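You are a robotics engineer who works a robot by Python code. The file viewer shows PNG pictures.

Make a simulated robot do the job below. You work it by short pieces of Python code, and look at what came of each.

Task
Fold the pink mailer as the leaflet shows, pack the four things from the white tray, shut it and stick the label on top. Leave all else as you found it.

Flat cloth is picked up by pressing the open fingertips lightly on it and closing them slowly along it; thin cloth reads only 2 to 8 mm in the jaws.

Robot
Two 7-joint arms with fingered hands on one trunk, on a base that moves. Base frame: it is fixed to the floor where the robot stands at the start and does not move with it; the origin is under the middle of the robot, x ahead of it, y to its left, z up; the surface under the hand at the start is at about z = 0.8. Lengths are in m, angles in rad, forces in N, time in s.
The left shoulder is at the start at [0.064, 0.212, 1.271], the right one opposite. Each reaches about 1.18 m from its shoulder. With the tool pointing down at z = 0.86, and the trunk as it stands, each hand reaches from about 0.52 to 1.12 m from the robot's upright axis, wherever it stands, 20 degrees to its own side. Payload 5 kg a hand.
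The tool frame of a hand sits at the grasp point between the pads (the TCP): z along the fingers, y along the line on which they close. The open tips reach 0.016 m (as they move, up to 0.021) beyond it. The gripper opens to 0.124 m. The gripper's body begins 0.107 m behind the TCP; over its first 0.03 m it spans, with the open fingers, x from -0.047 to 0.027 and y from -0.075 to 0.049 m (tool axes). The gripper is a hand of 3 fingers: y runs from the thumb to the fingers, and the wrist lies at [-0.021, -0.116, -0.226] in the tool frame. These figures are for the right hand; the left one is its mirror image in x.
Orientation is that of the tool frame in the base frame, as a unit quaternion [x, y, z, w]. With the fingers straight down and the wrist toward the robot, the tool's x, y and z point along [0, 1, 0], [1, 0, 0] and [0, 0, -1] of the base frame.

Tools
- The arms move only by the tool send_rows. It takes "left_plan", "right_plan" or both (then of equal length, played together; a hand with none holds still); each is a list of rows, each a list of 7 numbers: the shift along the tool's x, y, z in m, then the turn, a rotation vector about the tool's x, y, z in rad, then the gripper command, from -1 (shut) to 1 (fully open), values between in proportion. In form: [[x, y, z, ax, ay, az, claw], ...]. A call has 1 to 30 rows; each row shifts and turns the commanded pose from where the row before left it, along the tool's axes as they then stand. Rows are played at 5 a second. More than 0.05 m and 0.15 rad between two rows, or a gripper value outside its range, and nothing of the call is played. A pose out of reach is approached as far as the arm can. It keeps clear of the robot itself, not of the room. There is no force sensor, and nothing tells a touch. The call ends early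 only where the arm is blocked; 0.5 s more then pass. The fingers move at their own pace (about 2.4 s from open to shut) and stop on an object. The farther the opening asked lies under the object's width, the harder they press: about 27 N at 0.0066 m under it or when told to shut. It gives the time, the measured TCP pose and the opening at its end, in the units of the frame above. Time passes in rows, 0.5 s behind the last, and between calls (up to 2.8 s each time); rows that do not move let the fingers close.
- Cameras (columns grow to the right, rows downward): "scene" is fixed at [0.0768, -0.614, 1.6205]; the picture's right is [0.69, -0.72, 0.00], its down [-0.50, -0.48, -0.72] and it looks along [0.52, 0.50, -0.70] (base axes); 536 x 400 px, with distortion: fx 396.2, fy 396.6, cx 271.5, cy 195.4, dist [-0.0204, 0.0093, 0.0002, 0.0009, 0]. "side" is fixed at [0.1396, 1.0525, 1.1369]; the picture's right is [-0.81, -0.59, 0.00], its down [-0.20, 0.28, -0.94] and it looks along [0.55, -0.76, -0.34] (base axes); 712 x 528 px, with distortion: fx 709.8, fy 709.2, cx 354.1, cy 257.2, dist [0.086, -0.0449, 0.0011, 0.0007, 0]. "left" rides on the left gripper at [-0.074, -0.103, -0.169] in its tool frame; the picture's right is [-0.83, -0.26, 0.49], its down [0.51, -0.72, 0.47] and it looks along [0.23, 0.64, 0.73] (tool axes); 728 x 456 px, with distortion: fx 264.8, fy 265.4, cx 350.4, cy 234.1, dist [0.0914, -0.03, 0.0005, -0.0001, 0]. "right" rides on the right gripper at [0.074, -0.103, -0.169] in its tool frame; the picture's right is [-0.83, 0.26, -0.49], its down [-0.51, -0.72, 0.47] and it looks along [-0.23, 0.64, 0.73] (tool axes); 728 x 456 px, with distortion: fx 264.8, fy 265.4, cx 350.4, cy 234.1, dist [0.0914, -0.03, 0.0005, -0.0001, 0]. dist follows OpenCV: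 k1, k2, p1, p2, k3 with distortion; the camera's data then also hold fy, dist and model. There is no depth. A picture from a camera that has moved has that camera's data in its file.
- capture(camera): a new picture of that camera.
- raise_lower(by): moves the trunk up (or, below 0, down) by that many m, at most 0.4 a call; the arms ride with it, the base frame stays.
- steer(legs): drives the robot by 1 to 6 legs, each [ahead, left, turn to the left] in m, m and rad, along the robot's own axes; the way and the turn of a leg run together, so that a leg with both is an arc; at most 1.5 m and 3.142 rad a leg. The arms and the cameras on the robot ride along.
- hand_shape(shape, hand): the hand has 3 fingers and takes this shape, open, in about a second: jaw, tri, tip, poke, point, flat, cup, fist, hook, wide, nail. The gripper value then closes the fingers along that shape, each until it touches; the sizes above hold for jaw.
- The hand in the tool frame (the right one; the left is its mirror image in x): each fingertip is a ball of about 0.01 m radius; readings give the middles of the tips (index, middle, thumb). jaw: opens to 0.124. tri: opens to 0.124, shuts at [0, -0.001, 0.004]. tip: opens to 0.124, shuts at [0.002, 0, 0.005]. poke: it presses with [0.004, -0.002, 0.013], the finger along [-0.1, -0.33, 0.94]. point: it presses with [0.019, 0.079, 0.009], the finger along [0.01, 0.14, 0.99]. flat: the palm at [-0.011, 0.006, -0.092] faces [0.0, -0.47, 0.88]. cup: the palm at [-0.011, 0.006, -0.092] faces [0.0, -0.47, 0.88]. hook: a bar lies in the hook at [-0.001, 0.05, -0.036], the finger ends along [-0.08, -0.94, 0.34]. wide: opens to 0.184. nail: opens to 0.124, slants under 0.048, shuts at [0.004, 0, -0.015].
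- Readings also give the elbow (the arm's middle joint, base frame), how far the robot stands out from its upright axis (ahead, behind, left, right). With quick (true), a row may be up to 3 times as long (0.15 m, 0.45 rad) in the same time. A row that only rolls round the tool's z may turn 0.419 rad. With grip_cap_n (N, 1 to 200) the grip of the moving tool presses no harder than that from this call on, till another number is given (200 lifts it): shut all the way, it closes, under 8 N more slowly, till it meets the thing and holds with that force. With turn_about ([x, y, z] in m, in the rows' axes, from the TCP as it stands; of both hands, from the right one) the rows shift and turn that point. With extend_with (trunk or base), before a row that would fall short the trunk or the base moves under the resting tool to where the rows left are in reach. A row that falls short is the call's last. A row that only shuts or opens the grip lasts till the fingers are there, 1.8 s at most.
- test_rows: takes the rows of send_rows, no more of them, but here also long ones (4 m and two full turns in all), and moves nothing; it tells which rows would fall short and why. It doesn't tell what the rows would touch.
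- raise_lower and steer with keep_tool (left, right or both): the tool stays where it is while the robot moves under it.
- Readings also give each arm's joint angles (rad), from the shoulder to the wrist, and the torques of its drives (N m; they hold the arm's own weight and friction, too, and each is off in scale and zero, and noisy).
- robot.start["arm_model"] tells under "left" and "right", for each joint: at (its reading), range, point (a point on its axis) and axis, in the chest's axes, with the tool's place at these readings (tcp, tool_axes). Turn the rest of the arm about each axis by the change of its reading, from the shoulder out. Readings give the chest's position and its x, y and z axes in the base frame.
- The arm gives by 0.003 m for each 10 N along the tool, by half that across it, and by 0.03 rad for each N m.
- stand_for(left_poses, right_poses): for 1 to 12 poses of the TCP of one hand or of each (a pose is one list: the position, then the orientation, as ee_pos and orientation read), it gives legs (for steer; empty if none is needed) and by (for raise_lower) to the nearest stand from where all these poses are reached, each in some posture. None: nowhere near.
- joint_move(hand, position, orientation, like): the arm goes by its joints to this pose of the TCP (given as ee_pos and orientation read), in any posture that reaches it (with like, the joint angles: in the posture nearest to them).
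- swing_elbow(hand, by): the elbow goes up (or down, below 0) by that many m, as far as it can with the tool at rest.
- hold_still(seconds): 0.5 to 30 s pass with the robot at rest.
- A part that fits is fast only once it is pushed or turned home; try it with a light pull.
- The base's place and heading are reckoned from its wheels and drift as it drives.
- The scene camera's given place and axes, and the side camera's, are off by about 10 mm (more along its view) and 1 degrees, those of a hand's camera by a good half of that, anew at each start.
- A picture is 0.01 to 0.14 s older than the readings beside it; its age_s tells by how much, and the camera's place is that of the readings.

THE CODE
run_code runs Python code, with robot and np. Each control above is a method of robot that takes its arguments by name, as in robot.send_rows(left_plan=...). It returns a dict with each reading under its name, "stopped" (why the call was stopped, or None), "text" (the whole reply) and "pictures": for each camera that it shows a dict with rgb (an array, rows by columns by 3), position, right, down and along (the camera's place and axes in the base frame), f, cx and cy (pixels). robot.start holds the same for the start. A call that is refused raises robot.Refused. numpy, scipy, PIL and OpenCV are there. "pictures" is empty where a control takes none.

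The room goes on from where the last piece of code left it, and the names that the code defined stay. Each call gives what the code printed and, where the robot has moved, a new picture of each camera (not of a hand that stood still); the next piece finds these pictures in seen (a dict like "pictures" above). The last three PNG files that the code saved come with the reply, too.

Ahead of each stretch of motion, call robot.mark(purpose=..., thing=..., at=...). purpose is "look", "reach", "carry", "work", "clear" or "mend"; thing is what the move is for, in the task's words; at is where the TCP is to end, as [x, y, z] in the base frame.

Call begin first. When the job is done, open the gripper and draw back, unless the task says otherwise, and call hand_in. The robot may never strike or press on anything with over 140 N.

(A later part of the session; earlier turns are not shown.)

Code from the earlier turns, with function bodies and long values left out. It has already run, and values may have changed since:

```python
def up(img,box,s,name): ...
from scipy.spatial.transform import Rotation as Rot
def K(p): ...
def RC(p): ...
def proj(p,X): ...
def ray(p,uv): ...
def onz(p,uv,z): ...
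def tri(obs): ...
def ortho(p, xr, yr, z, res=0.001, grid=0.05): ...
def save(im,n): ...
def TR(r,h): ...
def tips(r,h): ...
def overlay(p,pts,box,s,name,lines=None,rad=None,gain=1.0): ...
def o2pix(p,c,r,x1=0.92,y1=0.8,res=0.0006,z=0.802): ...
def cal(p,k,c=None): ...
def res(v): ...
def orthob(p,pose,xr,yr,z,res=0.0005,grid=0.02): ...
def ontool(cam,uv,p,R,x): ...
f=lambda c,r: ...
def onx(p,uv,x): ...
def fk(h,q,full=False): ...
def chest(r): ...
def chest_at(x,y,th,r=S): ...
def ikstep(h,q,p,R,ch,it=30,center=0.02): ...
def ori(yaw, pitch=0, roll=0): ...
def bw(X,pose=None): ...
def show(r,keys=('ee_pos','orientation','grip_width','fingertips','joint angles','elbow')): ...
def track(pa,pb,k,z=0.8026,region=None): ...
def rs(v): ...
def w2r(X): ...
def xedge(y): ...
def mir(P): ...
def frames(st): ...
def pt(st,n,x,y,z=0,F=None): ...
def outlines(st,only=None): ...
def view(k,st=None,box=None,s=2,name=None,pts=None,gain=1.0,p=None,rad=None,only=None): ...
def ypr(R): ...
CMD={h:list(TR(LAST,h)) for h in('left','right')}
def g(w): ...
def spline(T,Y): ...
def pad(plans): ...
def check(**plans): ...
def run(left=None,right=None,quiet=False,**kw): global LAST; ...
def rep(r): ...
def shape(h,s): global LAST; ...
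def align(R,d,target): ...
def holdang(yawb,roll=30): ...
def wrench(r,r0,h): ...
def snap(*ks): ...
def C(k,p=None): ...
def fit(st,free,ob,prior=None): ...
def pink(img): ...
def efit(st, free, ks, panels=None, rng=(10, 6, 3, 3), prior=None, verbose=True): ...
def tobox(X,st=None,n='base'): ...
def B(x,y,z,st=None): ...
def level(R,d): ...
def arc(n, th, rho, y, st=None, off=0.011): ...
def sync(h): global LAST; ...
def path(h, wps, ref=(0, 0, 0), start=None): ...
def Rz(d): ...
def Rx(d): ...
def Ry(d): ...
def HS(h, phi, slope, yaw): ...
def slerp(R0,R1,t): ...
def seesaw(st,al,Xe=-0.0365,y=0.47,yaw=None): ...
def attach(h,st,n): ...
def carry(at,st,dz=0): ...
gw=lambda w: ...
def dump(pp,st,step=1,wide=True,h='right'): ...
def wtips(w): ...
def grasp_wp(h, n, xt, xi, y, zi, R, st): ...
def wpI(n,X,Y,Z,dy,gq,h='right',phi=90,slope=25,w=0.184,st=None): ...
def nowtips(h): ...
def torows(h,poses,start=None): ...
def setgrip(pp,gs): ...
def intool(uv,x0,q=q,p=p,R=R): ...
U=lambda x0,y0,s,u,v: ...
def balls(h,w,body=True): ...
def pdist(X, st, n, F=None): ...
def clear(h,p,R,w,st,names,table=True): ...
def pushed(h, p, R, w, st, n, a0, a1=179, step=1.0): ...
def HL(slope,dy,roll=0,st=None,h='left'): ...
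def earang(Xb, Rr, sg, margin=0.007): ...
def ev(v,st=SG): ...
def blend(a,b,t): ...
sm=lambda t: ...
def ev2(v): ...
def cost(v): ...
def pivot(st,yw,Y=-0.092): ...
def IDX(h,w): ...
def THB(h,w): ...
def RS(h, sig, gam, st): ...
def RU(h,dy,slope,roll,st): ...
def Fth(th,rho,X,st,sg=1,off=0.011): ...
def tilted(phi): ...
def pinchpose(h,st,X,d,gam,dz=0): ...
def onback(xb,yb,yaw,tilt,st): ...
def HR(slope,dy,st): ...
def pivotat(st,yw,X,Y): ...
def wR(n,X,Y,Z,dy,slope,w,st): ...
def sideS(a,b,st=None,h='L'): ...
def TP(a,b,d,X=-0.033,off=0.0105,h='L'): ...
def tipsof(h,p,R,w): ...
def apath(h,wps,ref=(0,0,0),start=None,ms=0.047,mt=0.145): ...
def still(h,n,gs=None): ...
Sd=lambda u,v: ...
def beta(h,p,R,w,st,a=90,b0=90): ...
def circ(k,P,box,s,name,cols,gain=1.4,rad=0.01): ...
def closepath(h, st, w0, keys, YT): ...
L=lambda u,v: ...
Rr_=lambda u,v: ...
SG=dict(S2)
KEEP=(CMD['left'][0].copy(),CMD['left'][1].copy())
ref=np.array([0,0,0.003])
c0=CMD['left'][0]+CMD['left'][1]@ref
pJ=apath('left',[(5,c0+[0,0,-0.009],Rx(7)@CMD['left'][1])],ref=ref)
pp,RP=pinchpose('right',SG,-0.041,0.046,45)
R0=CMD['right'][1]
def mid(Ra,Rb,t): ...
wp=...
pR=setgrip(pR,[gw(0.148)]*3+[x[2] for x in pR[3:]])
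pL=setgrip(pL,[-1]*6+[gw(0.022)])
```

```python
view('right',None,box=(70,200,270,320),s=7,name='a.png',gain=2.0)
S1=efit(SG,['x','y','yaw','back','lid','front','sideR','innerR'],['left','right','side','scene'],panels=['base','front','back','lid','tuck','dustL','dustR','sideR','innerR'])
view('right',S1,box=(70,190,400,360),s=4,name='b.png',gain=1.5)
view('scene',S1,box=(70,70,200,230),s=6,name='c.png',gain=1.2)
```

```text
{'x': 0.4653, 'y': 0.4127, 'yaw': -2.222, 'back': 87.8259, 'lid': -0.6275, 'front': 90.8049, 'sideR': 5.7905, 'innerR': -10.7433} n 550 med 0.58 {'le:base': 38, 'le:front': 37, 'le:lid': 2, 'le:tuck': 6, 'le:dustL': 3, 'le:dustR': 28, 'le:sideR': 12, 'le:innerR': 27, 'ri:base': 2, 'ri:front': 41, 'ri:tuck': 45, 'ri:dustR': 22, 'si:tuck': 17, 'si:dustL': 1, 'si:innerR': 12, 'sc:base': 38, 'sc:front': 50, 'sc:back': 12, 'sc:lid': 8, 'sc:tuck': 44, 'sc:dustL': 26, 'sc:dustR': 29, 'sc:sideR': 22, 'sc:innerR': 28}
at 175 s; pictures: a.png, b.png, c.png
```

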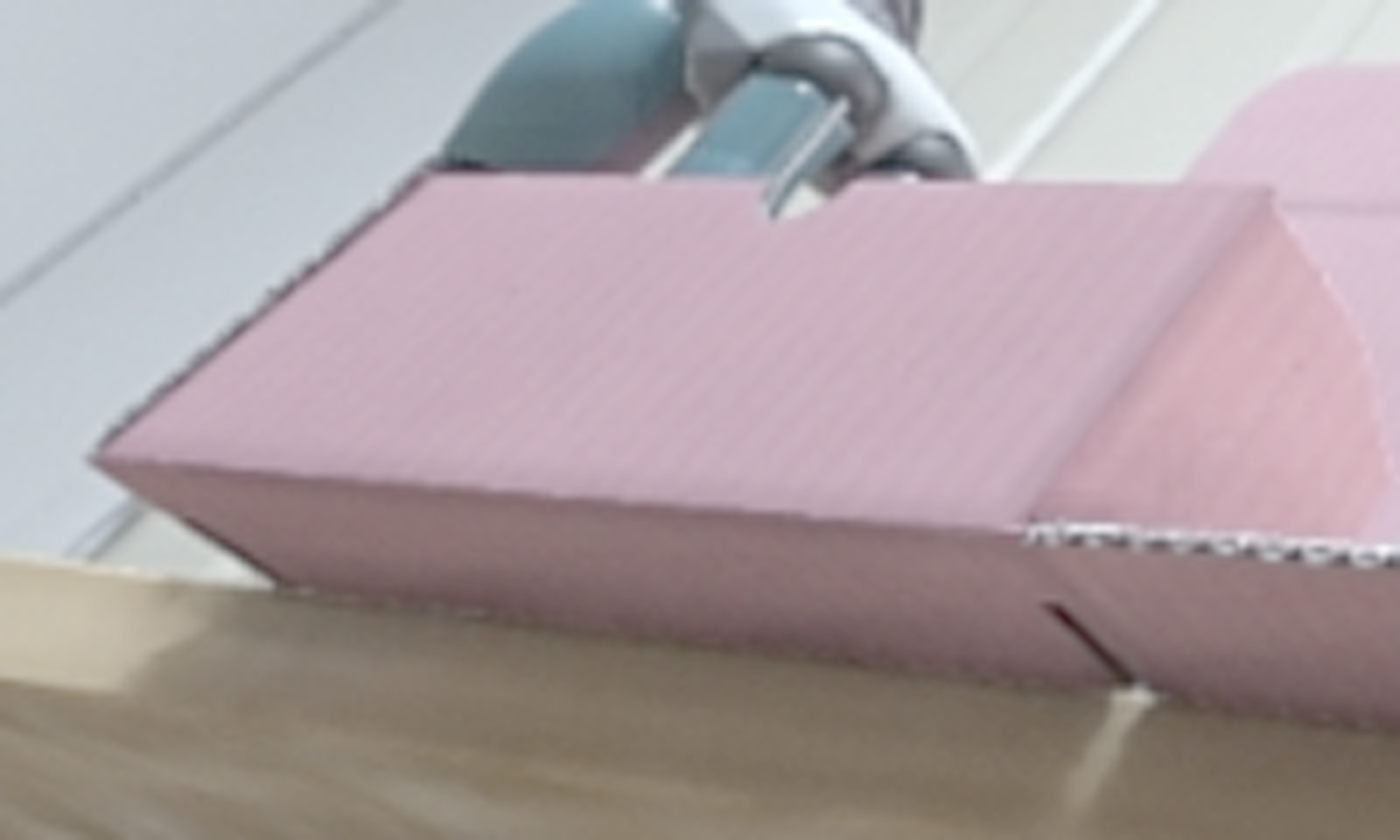

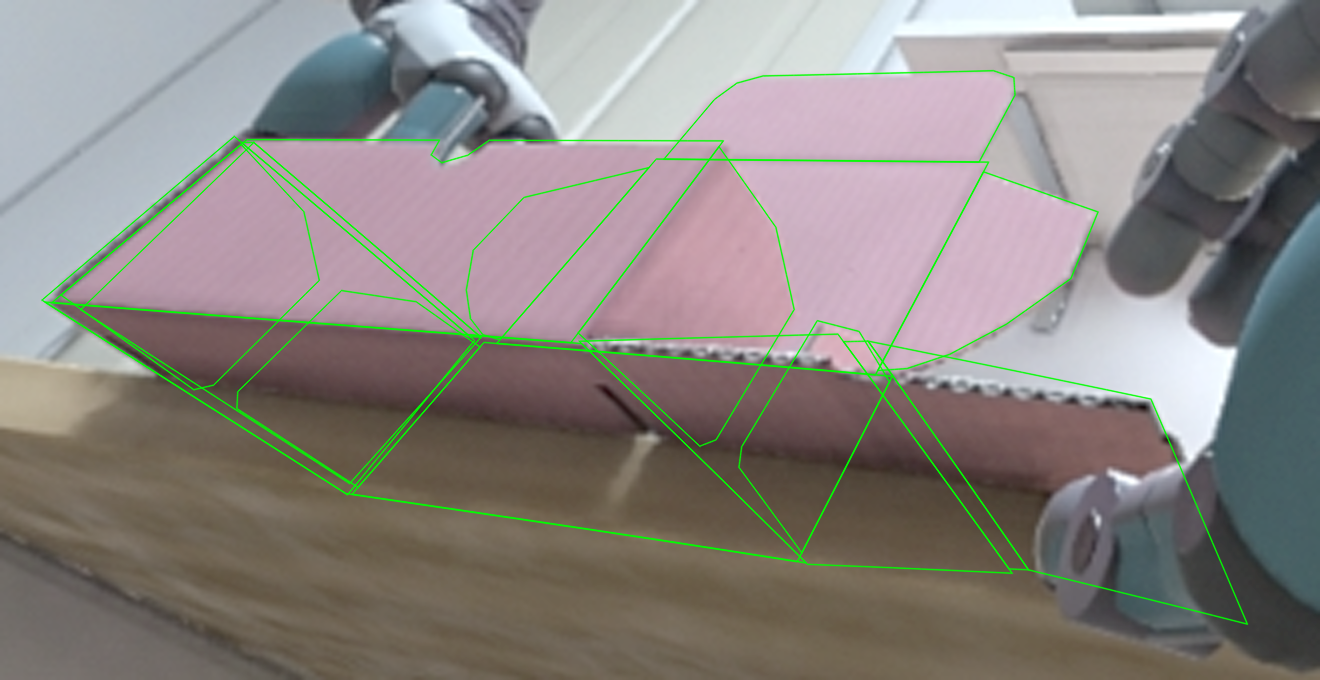

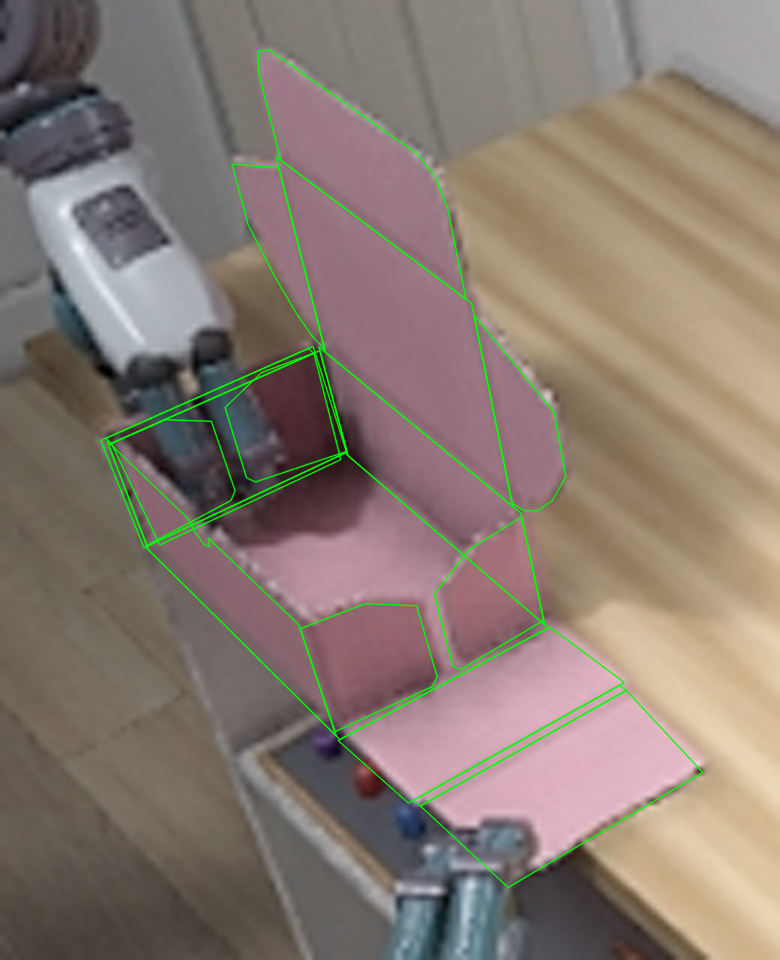

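```python
view('left',None,box=(330,220,390,280),s=16,name='a.png',gain=1.3)
Rr_=lambda u,v:U(70,190,4,u,v); L=lambda u,v:U(190,40,3,u,v); Sc=lambda u,v:U(70,70,6,u,v)
ob=[('right','sideL',-0.0625,0.108,Rr_(50,301)),('right','front',-0.135,0.1045,Rr_(245,141)),('right','front',-0.135,-0.1045,Rr_(723,143)),('right','sideR',-0.0625,-0.108,Rr_(590,345)),('right','sideR',-0.0625,-0.181,Rr_(828,358)),('right','innerR',-0.0557,-0.2587,Rr_(1150,405)),
('right','dustR',0.2245,-0.161,Rr_(1097,212)),('right','lid',0.2545,-0.097,Rr_(988,162)),
('left','sideL',-0.0625,0.108,L(648,745)),('left','front',-0.135,-0.1045,L(357,145)),('left','front',-0.135,0.1045,L(508,625)),('left','innerR',-0.0557,-0.2587,L(388,132)),('left','sideL',0.0625,0.181,L(32,895)),
('scene','innerR',0.0557,-0.2587,Sc(705,765)),('scene','front',-0.135,-0.1045,Sc(308,618)),('scene','base',0.0615,-0.108,Sc(548,622))]
S0=dict(SG); S0.update(back=87.8,lid=-0.6)
S2=fit(S0,['x','y','yaw','front','back','sideR','innerR'],ob)
view('right',S2,box=(70,190,400,360),s=4,name='b.png',gain=1.5)
```

```text
{'x': 0.4674, 'y': 0.4153, 'yaw': -1.8199, 'front': 90.0118, 'back': 88.1598, 'sideR': 1.7436, 'innerR': -1.8478} res [-2.0, 0.2, -0.3, -0.1, -0.6, 0.7, -2.6, 0.0, -0.1, -0.0, -0.4, -0.2, -1.3, 0.5, -1.3, 0.3, -0.6, 0.6, -2.0, -2.7, -0.9, -2.5, -1.4, 1.1, -0.2, -2.2, 0.1, -0.1, -1.3, 0.3, 0.1, -0.1]
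at 175 s; pictures: a.png, b.png
```

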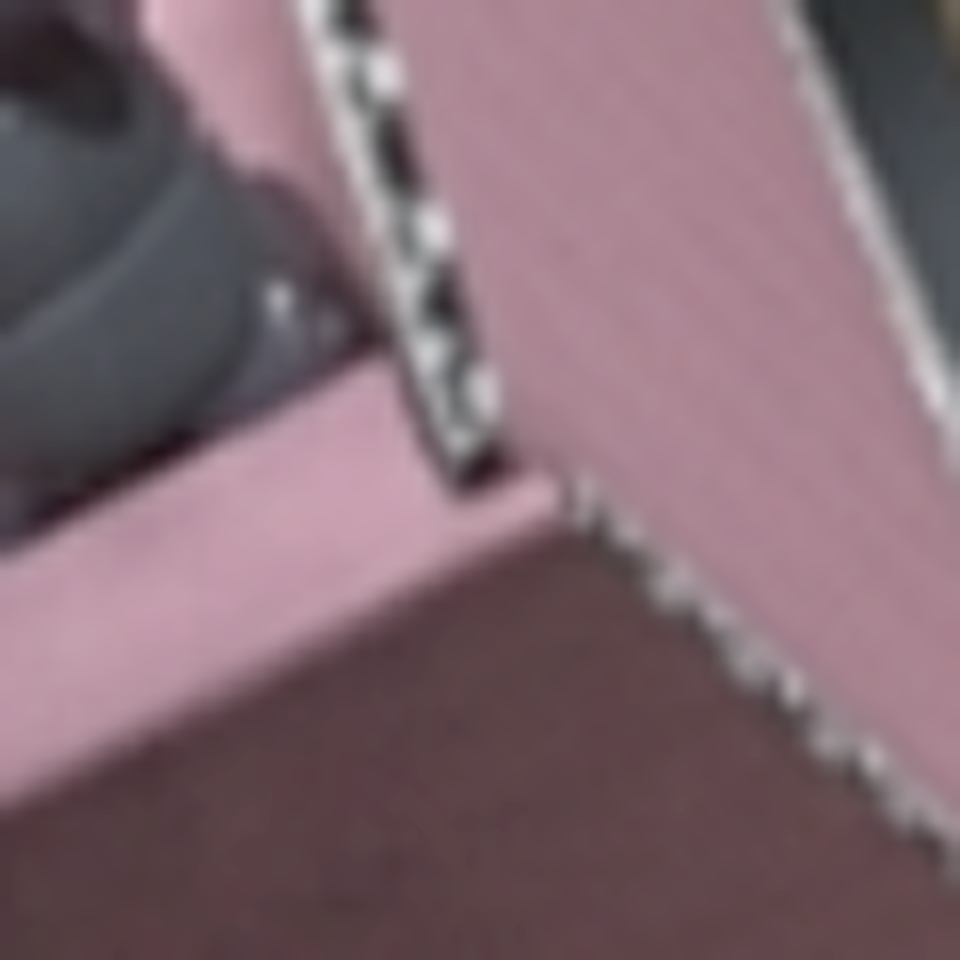

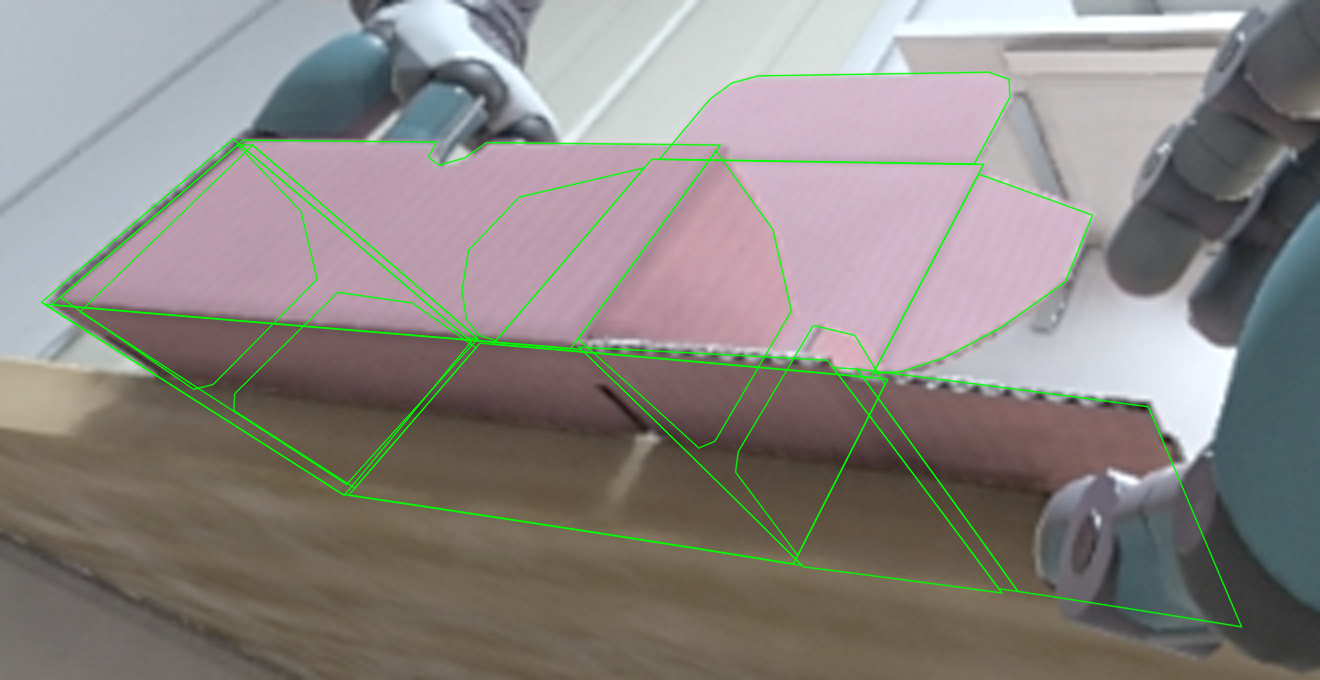

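```python
SG=dict(S2); ST=dict(SG)
pp,RP=pinchpose('right',SG,-0.038,0.046,45)
print(clear('right',pp,RP,0.04,SG,['sideR','innerR']),clear('right',pp,RP,0.0,SG,['sideR']))
pR=apath('right',[(4,pp,RP),(6,None,None)]); pR=setgrip(pR,[gw(0.04)]*3+[-1])
RL=RS('left',91,0,SG); cL=B(-0.024,0.1037,0.0255,SG)
print(cL,CMD['left'][0]+CMD['left'][1]@ref)
pL=setgrip(apath('left',[(2,cL,RL),(5,None,None),(2,cL+[0,0,-0.002],RL)],ref=ref),[-1])
robot.mark(purpose='reach',thing='right side wall of the pink mailer',at=[float(v) for v in pp])
r=run(left=pL,right=pR)
snap()
view('right',SG,box=(70,140,480,380),s=3,name='a.png',gain=1.5)
view('left',SG,box=(190,40,450,380),s=3,name='b.png',gain=1.4)
print(np.round(tobox(nowtips('right'),SG,'innerR'),4).tolist())
```

```text
{'sideR': (0.0436, 'i2'), 'innerR': (0.019, 'm2'), 'table': (0.0089, 't2')} {'sideR': (0.0356, 'i2'), 'table': (0.0048, 'm2')}
[0.44673939 0.51973763 0.826     ] [0.44470837 0.51907727 0.82624686]
t 178.0 chest [-0.1346, 0.3481, 1.2781]
left wide pos [0.4462 0.5194 0.8265] ypr [-91.9  -1.1   0.2] dev mm [-0.5 -0.3 -0.5] deg [ 0.14 -0.21 -0.13] w 0.0036
   tips [[-0.0107, 0.0094, 0.0046], [0.0161, 0.0109, 0.0042], [-0.0003, -0.0132, 0.0029]] world [[0.4352, 0.5105, 0.8217], [0.4619, 0.508, 0.8221], [0.4464, 0.5327, 0.8239]]
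   q [0.972, 0.728, -0.607, 1.801, 1.417, -1.452, -0.944] tau [29.75, 19.56, 12.76, 9.26, 0.89, 0.45, -0.07] elbow [0.1046, 0.8577, 0.9676]
right wide pos [0.4193 0.182  0.8038] ypr [43.3 90.3  0.1] dev mm [0.2 1.5 0.2] deg [ 0.16 -0.2   0.07] w 0.0001
   tips [[0.0082, 0.0071, 0.0045], [-0.0166, 0.0076, 0.004], [0.0002, -0.0111, 0.003]] world [[0.4169, 0.191, 0.8109], [0.4336, 0.1726, 0.8114], [0.4214, 0.1843, 0.7927]]
   q [0.688, 0.857, -1.086, 1.541, 0.719, 1.225, 0.028] tau [19.58, 15.89, 7.42, 8.55, 0.6, 2.02, -0.49] elbow [-0.0153, -0.2038, 0.9466]
[[-0.0433, -0.2268, 0.0064], [-0.0267, -0.2443, 0.0074], [-0.039, -0.2337, -0.0116]]
at 178 s; pictures: scene, right, left, side, a.png, b.png
```

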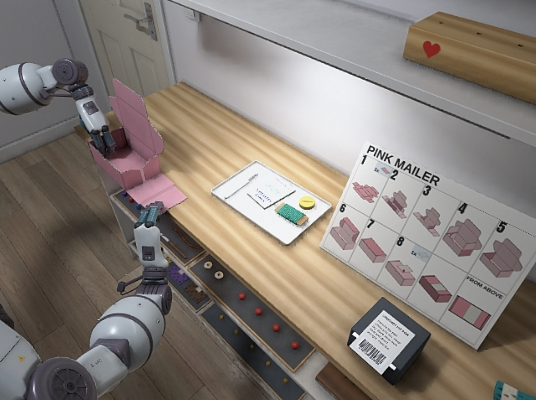

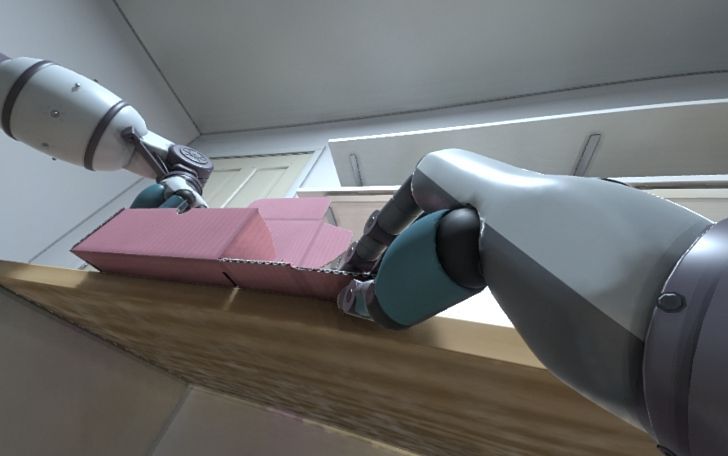

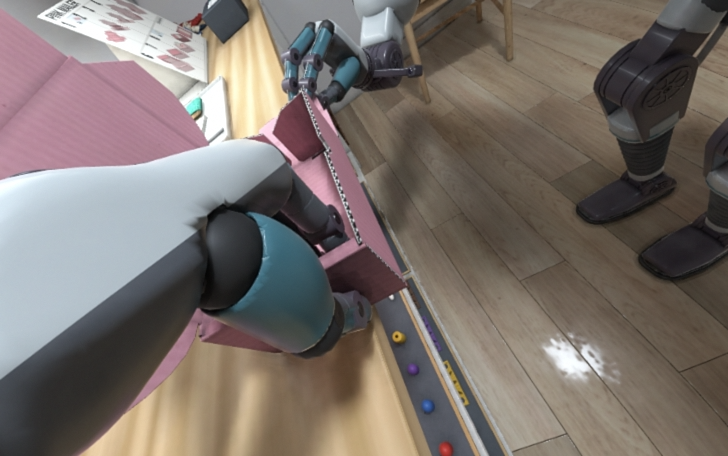

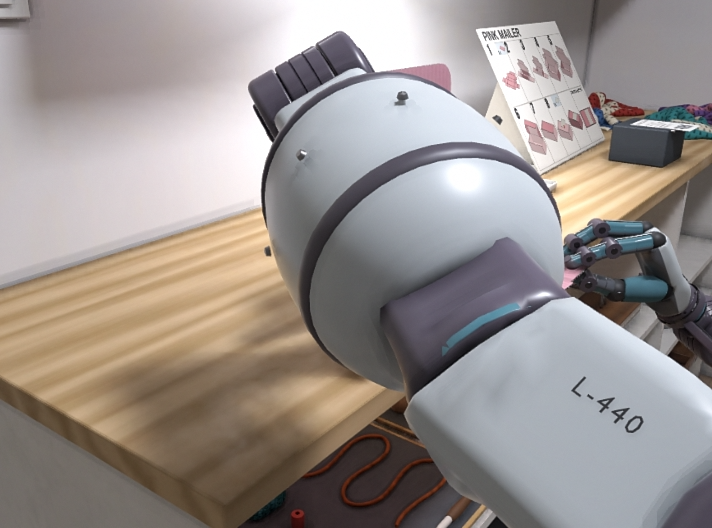

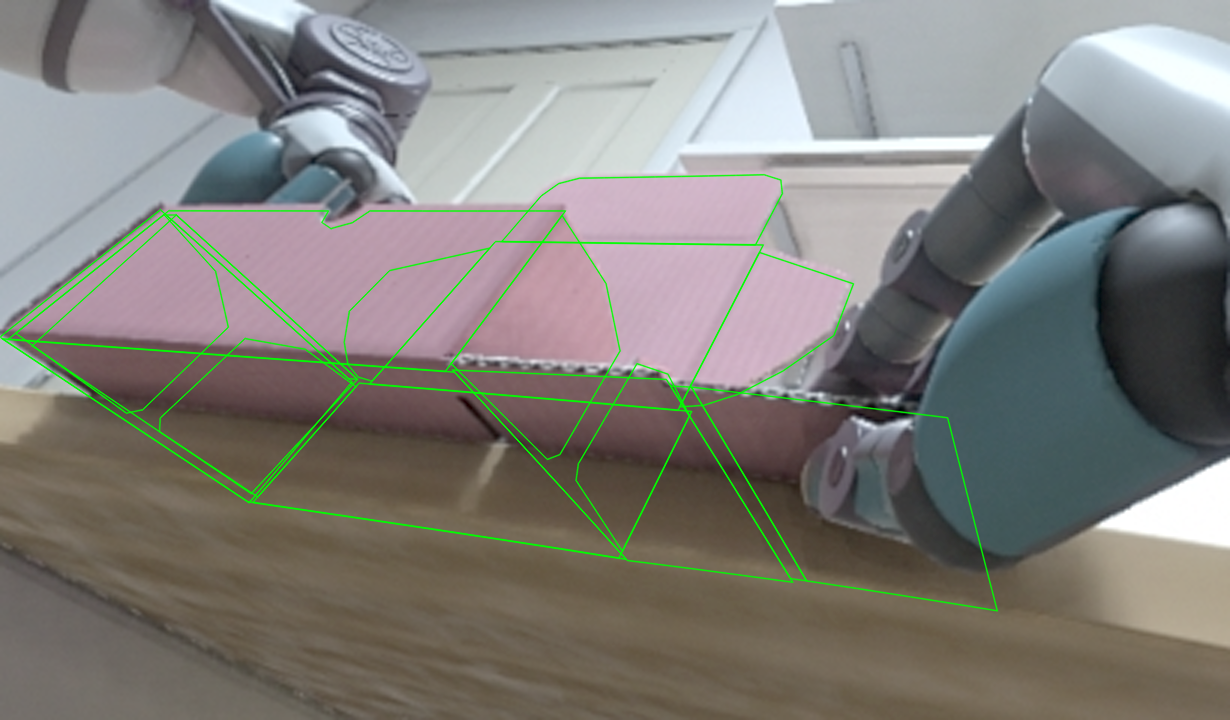

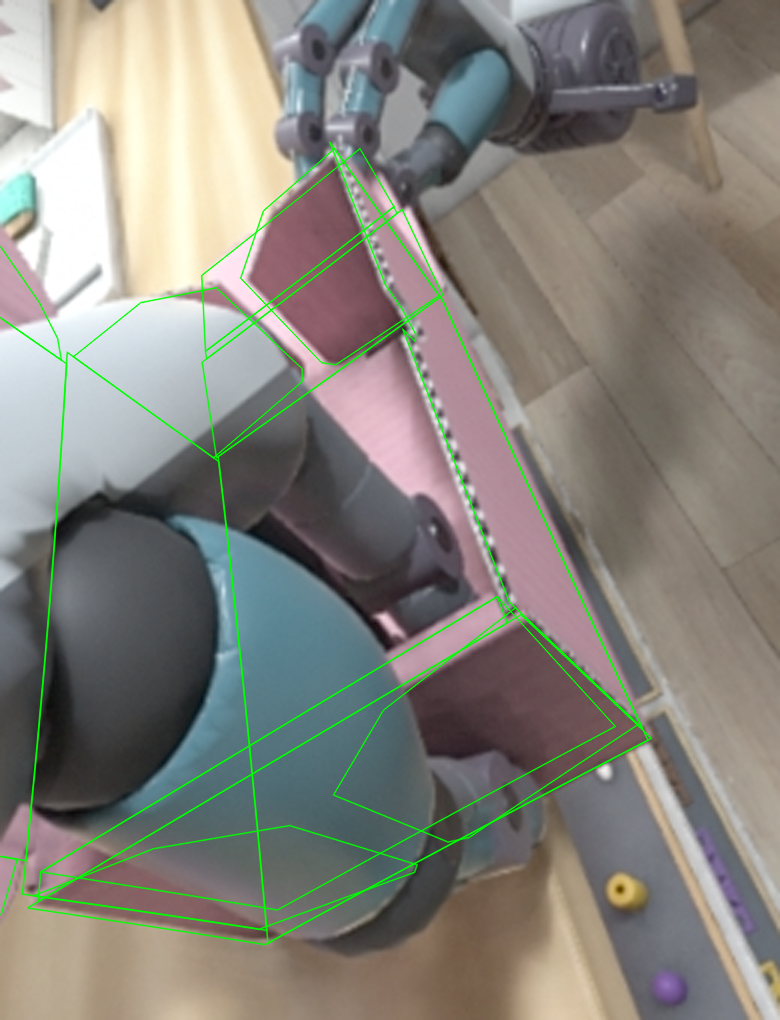

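```python
AT=attach('right',SG,'innerR')
def sR(a,b): return sideS(a,b,SG,'R')
keys=[(3,14,3.5),(3,34,6),(3,55,6),(3,72,4.5)]
S_=dict(SG); wps=[(n,)+carry(AT,sR(a,b)) for n,a,b in keys]
pA=apath('right',wps); pA[-1]=(pA[-1][0],pA[-1][1],gw(0.045))
WS=0.045; TT=THB('right',WS); II=IDX('right',WS)
TPr=lambda a,b,d,X:TP(a,b,d,X=X,h='R')
wp=[(4,TPr(76,4.5,0.0455,-0.038),RS('right',72,45,SG)),(4,TPr(83,4,0.0445,-0.037),RS('right',51,45,SG)),(5,TPr(88,3,0.042,-0.036),RS('right',20,43,SG)),(4,TPr(89,1.5,0.030,-0.034),RS('right',-5,40,SG)),
    (4,B(-0.032,-0.1205,0.080,SG),RS('right',-2,38,SG)),(3,B(-0.030,-0.1205,0.060,SG),RS('right',9,34,SG))]
pB=apath('right',wp,ref=TT,start=pA[-1]); print(len(pA),len(pB))
for p,R,gr in pA:
    print(np.round(tobox(p[None],SG,'base')[0],3), np.round(tobox(p[None],SG,'base')[0]-[0,-0.108,0],3)[1:].dot(np.round(tobox(p[None],SG,'base')[0]-[0,-0.108,0],3)[1:])**0.5, clear('right',p,R,0.0,SG,['dustR','front','efR']))
for p,R,gr in pB:
    print(np.round(tobox(np.array([p+R@II,p+R@TT]),SG,'base'),3).tolist(), clear('right',p,R,WS,sR(89,1.5),['sideR','innerR','dustR','front']))
check(right=pA+pB)
```

```text
13 24
[-0.041 -0.235  0.011] 0.12747548783981963 {'dustR': (0.1456, 'm2'), 'front': (0.11, 'i2'), 'efR': (0.1072, 'i2'), 'table': (0.0089, 't2')}
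[-0.041 -0.233  0.024] 0.127283148923964 {'dustR': (0.1368, 'm2'), 'front': (0.107, 'i2'), 'efR': (0.1041, 'i2'), 'table': (0.0134, 't2')}
[-0.041 -0.231  0.037] 0.1284445405612866 {'dustR': (0.1282, 'm2'), 'front': (0.1037, 'i2'), 'efR': (0.1008, 'i2'), 'table': (0.0226, 't2')}
[-0.041 -0.227  0.048] 0.1283160161476345 {'dustR': (0.1203, 'm2'), 'front': (0.0995, 'i2'), 'efR': (0.0965, 'i2'), 'table': (0.0323, 't2')}
[-0.041 -0.222  0.059] 0.12836276718737408 {'dustR': (0.1121, 'm2'), 'front': (0.0938, 'i2'), 'efR': (0.0908, 'i2'), 'table': (0.0425, 't2')}
[-0.041 -0.215  0.07 ] 0.12786320815621668 {'dustR': (0.104, 'm2'), 'front': (0.0871, 'i2'), 'efR': (0.084, 'i2'), 'table': (0.053, 't2')}
[-0.041 -0.207  0.08 ] 0.127283148923964 {'dustR': (0.0966, 'm2'), 'front': (0.0798, 'i2'), 'efR': (0.077, 'i2'), 'table': (0.0636, 't2')}
[-0.041 -0.197  0.091] 0.12728707711311466 {'dustR': (0.0893, 'm2'), 'front': (0.0713, 'i2'), 'efR': (0.0688, 'i2'), 'table': (0.0751, 't2')}
[-0.041 -0.185  0.102] 0.12780062597655772 {'dustR': (0.0837, 'm2'), 'front': (0.0622, 'i2'), 'efR': (0.0601, 'i2'), 'table': (0.0867, 't2')}
[-0.041 -0.172  0.11 ] 0.12726350615946427 {'dustR': (0.0812, 'm2'), 'front': (0.0546, 'i2'), 'efR': (0.0529, 'i2'), 'table': (0.0959, 't2')}
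[-0.041 -0.159  0.116] 0.12671621837791722 {'dustR': (0.081, 'm2'), 'front': (0.0477, 'i2'), 'efR': (0.0464, 'i2'), 'table': (0.1027, 't2')}
[-0.041 -0.147  0.121] 0.12712985487288184 {'dustR': (0.0812, 'm2'), 'front': (0.0426, 'i2'), 'efR': (0.0417, 'i2'), 'table': (0.1067, 'i2')}
[-0.041 -0.14   0.124] 0.12806248474865697 {'dustR': (0.0813, 'm2'), 'front': (0.0407, 'i2'), 'efR': (0.0401, 'i2'), 'table': (0.1088, 'i2')}
[[-0.043, -0.101, 0.122], [-0.038, -0.166, 0.117]] {'sideR': (0.0389, 'i2'), 'innerR': (-0.0072, 'm2'), 'dustR': (0.0815, 'm2'), 'front': (0.0407, 'i2'), 'table': (0.1092, 't2')}
[[-0.043, -0.092, 0.126], [-0.038, -0.157, 0.119]] {'sideR': (0.0448, 'i2'), 'innerR': (0.0007, 'm2'), 'dustR': (0.0816, 'm2'), 'front': (0.0444, 'i2'), 'table': (0.1107, 't2')}
[[-0.043, -0.083, 0.131], [-0.038, -0.148, 0.121]] {'sideR': (0.05, 't2'), 'innerR': (0.0085, 'm2'), 'dustR': (0.0822, 'm2'), 'front': (0.0487, 'i2'), 'table': (0.1122, 't2')}
[[-0.043, -0.077, 0.135], [-0.038, -0.141, 0.122]] {'sideR': (0.0468, 't2'), 'innerR': (0.0137, 'm2'), 'dustR': (0.0829, 'm2'), 'front': (0.053, 'i2'), 'table': (0.1133, 't2')}
[[-0.043, -0.074, 0.14], [-0.038, -0.137, 0.122]] {'sideR': (0.0451, 't2'), 'innerR': (0.0166, 'm2'), 'dustR': (0.0833, 'm2'), 'front': (0.0519, 't2'), 'table': (0.114, 't2')}
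[[-0.042, -0.072, 0.146], [-0.038, -0.133, 0.123]] {'sideR': (0.0439, 't2'), 'innerR': (0.0139, 't2'), 'dustR': (0.0833, 'm2'), 'front': (0.0507, 't2'), 'table': (0.1146, 't2')}
[[-0.042, -0.071, 0.153], [-0.037, -0.13, 0.123]] {'sideR': (0.0431, 't2'), 'innerR': (0.0107, 't2'), 'dustR': (0.0831, 'm2'), 'front': (0.0498, 't2'), 'table': (0.115, 't2')}
[[-0.042, -0.072, 0.159], [-0.037, -0.127, 0.124]] {'sideR': (0.0423, 't2'), 'innerR': (0.008, 't2'), 'dustR': (0.0828, 'm2'), 'front': (0.049, 't2'), 'table': (0.1152, 't2')}
[[-0.042, -0.073, 0.164], [-0.037, -0.124, 0.124]] {'sideR': (0.0415, 't2'), 'innerR': (0.0055, 't2'), 'dustR': (0.0824, 'm2'), 'front': (0.0481, 't2'), 'table': (0.1151, 't2')}
[[-0.042, -0.076, 0.169], [-0.037, -0.122, 0.123]] {'sideR': (0.0407, 't2'), 'innerR': (0.0031, 't2'), 'dustR': (0.082, 'm2'), 'front': (0.0473, 't2'), 'table': (0.1149, 't2')}
[[-0.042, -0.079, 0.174], [-0.036, -0.12, 0.123]] {'sideR': (0.04, 't2'), 'innerR': (0.001, 't2'), 'dustR': (0.0815, 'm2'), 'front': (0.0465, 't2'), 'table': (0.1146, 't2')}
[[-0.041, -0.084, 0.178], [-0.036, -0.119, 0.123]] {'sideR': (0.0393, 't2'), 'innerR': (-0.0005, 't2'), 'dustR': (0.0812, 'm2'), 'front': (0.0457, 't2'), 'table': (0.1142, 't2')}
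[[-0.041, -0.089, 0.181], [-0.036, -0.118, 0.122]] {'sideR': (0.0387, 't2'), 'innerR': (-0.0011, 't2'), 'dustR': (0.0809, 'm2'), 'front': (0.0449, 't2'), 'table': (0.1136, 't2')}
[[-0.041, -0.097, 0.183], [-0.036, -0.118, 0.121]] {'sideR': (0.0374, 't2'), 'innerR': (-0.0011, 't2'), 'dustR': (0.0804, 'm2'), 'front': (0.0431, 't2'), 'table': (0.1122, 't2')}
[[-0.041, -0.106, 0.182], [-0.035, -0.118, 0.118]] {'sideR': (0.0345, 't2'), 'innerR': (-0.0011, 't2'), 'dustR': (0.0797, 'm2'), 'front': (0.0397, 't2'), 'table': (0.1064, 'wrist')}
[[-0.04, -0.114, 0.179], [-0.035, -0.118, 0.114]] {'sideR': (0.0304, 't2'), 'innerR': (-0.001, 't2'), 'dustR': (0.0787, 'm2'), 'front': (0.0357, 't2'), 'table': (0.0971, 'wrist')}
[[-0.04, -0.118, 0.175], [-0.034, -0.119, 0.11]] {'sideR': (0.0263, 't2'), 'innerR': (-0.0009, 't2'), 'dustR': (0.0779, 'm2'), 'front': (0.0325, 't2'), 'table': (0.0918, 'wrist')}
[[-0.039, -0.118, 0.169], [-0.034, -0.119, 0.104]] {'sideR': (0.0211, 't2'), 'innerR': (-0.0007, 't2'), 'dustR': (0.0771, 'm2'), 'front': (0.0292, 't2'), 'table': (0.0887, 'wrist')}
[[-0.039, -0.118, 0.161], [-0.033, -0.12, 0.096]] {'sideR': (0.0141, 't2'), 'innerR': (-0.0003, 't2'), 'dustR': (0.0762, 'm2'), 'front': (0.0255, 't2'), 'table': (0.0828, 't1')}
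[[-0.038, -0.117, 0.152], [-0.033, -0.12, 0.087]] {'sideR': (0.0068, 't2'), 'innerR': (-0.0004, 'i2'), 'dustR': (0.0752, 'm2'), 'front': (0.0228, 't2'), 'table': (0.0746, 't1')}
[[-0.038, -0.116, 0.144], [-0.032, -0.121, 0.079]] {'sideR': (0.0015, 't2'), 'innerR': (-0.0019, 'i2'), 'dustR': (0.0743, 'm2'), 'front': (0.0218, 't2'), 'table': (0.0672, 't1')}
[[-0.037, -0.113, 0.136], [-0.031, -0.121, 0.071]] {'sideR': (-0.0001, 't2'), 'innerR': (-0.0056, 'i2'), 'dustR': (0.073, 'm2'), 'front': (0.0225, 't2'), 'table': (0.0604, 't1')}
[[-0.037, -0.108, 0.128], [-0.03, -0.121, 0.064]] {'sideR': (-0.0, 't2'), 'innerR': (-0.0108, 'i2'), 'dustR': (0.0716, 'm2'), 'front': (0.0233, 't2'), 'table': (0.0543, 't2')}
[[-0.036, -0.104, 0.123], [-0.03, -0.121, 0.059]] {'sideR': (0.0001, 't2'), 'innerR': (-0.0107, 'i2'), 'dustR': (0.0709, 'm2'), 'front': (0.0238, 't2'), 'table': (0.0504, 't2')}
right rows 37 max step 0.017 turn 0.144 ik err 0.0000 margin 0.19 elbow [ 0.01 -0.2   0.95] q [ 0.75  0.84 -0.98  1.79  0.52  0.8   0.16]
every row is in reach
right fingertips at the last pose, as now bent (base frame): [[0.429, 0.308, 0.899], [0.447, 0.294, 0.902], [0.434, 0.299, 0.882]]
at 178 s; pictures: scene, side
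```

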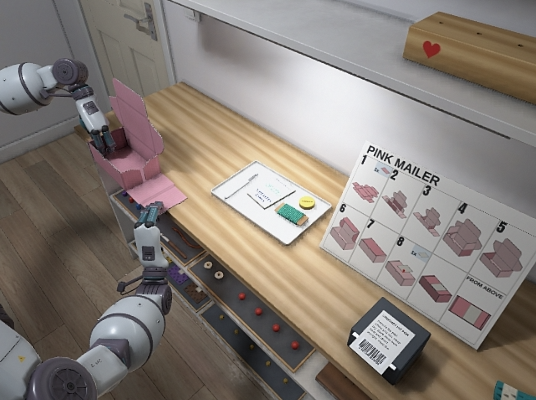

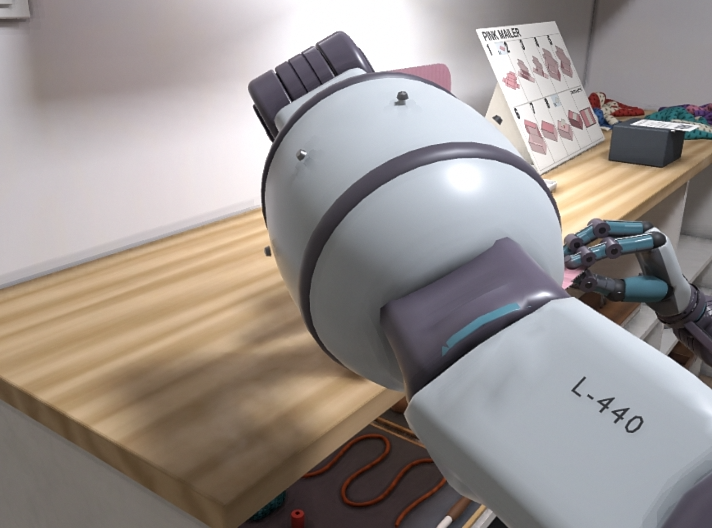

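```python
pB=apath('right',[(3,TPr(76,4.5,0.0455,-0.038),RS('right',73,45,SG)),(4,TPr(83,4,0.0445,-0.037),RS('right',51,45,SG))],ref=TT,start=pA[-1])
robot.mark(purpose='work',thing='right side wall of the pink mailer',at=[float(v) for v in pB[-1][0]])
r=run(right=pA+pB)
snap()
ST=sR(83,4)
view('right',ST,s=2,name='a.png',gain=1.3)
view('left',ST,box=(190,20,450,380),s=3,name='b.png',gain=1.3)
view('scene',ST,box=(70,70,220,240),s=6,name='c.png',gain=1.2)
```

```text
t 182.5 chest [-0.1339, 0.3488, 1.2801]
left wide pos [0.4461 0.5197 0.8275] ypr [-92.1  -1.1   0.2] dev mm [-0.6  0.   0.5] deg [ 0.14 -0.21 -0.24] w 0.004
   tips [[-0.0066, 0.0099, 0.0039], [0.0161, 0.0109, 0.0042], [0.0003, -0.0129, 0.003]] world [[0.4392, 0.5101, 0.8234], [0.4618, 0.5083, 0.8231], [0.4469, 0.5326, 0.8248]]
   q [0.969, 0.728, -0.607, 1.799, 1.417, -1.449, -0.946] tau [30.09, 19.11, 13.18, 8.33, 1.01, 0.96, -0.05] elbow [0.1026, 0.8587, 0.9672]
right wide pos [0.4242 0.3151 0.9473] ypr [ 55.5  49.3 -33.4] dev mm [-0.5  1.3 -0.3] deg [ 0.26 -0.25 -0.3 ] w 0.0506
   tips [[0.0085, 0.0321, 0.0051], [-0.0152, 0.0317, 0.0047], [-0.0008, -0.0398, 0.0032]] world [[0.4229, 0.3461, 0.9602], [0.4389, 0.3344, 0.9732], [0.426, 0.2853, 0.9208]]
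   q [0.738, 0.918, -0.777, 2.231, 0.627, -0.171, -0.349] tau [18.45, 11.19, 8.95, 9.68, 0.45, 2.64, -0.19] elbow [0.002, -0.2284, 0.9828]
at 183 s; pictures: scene, right, side, a.png, b.png, c.png
```

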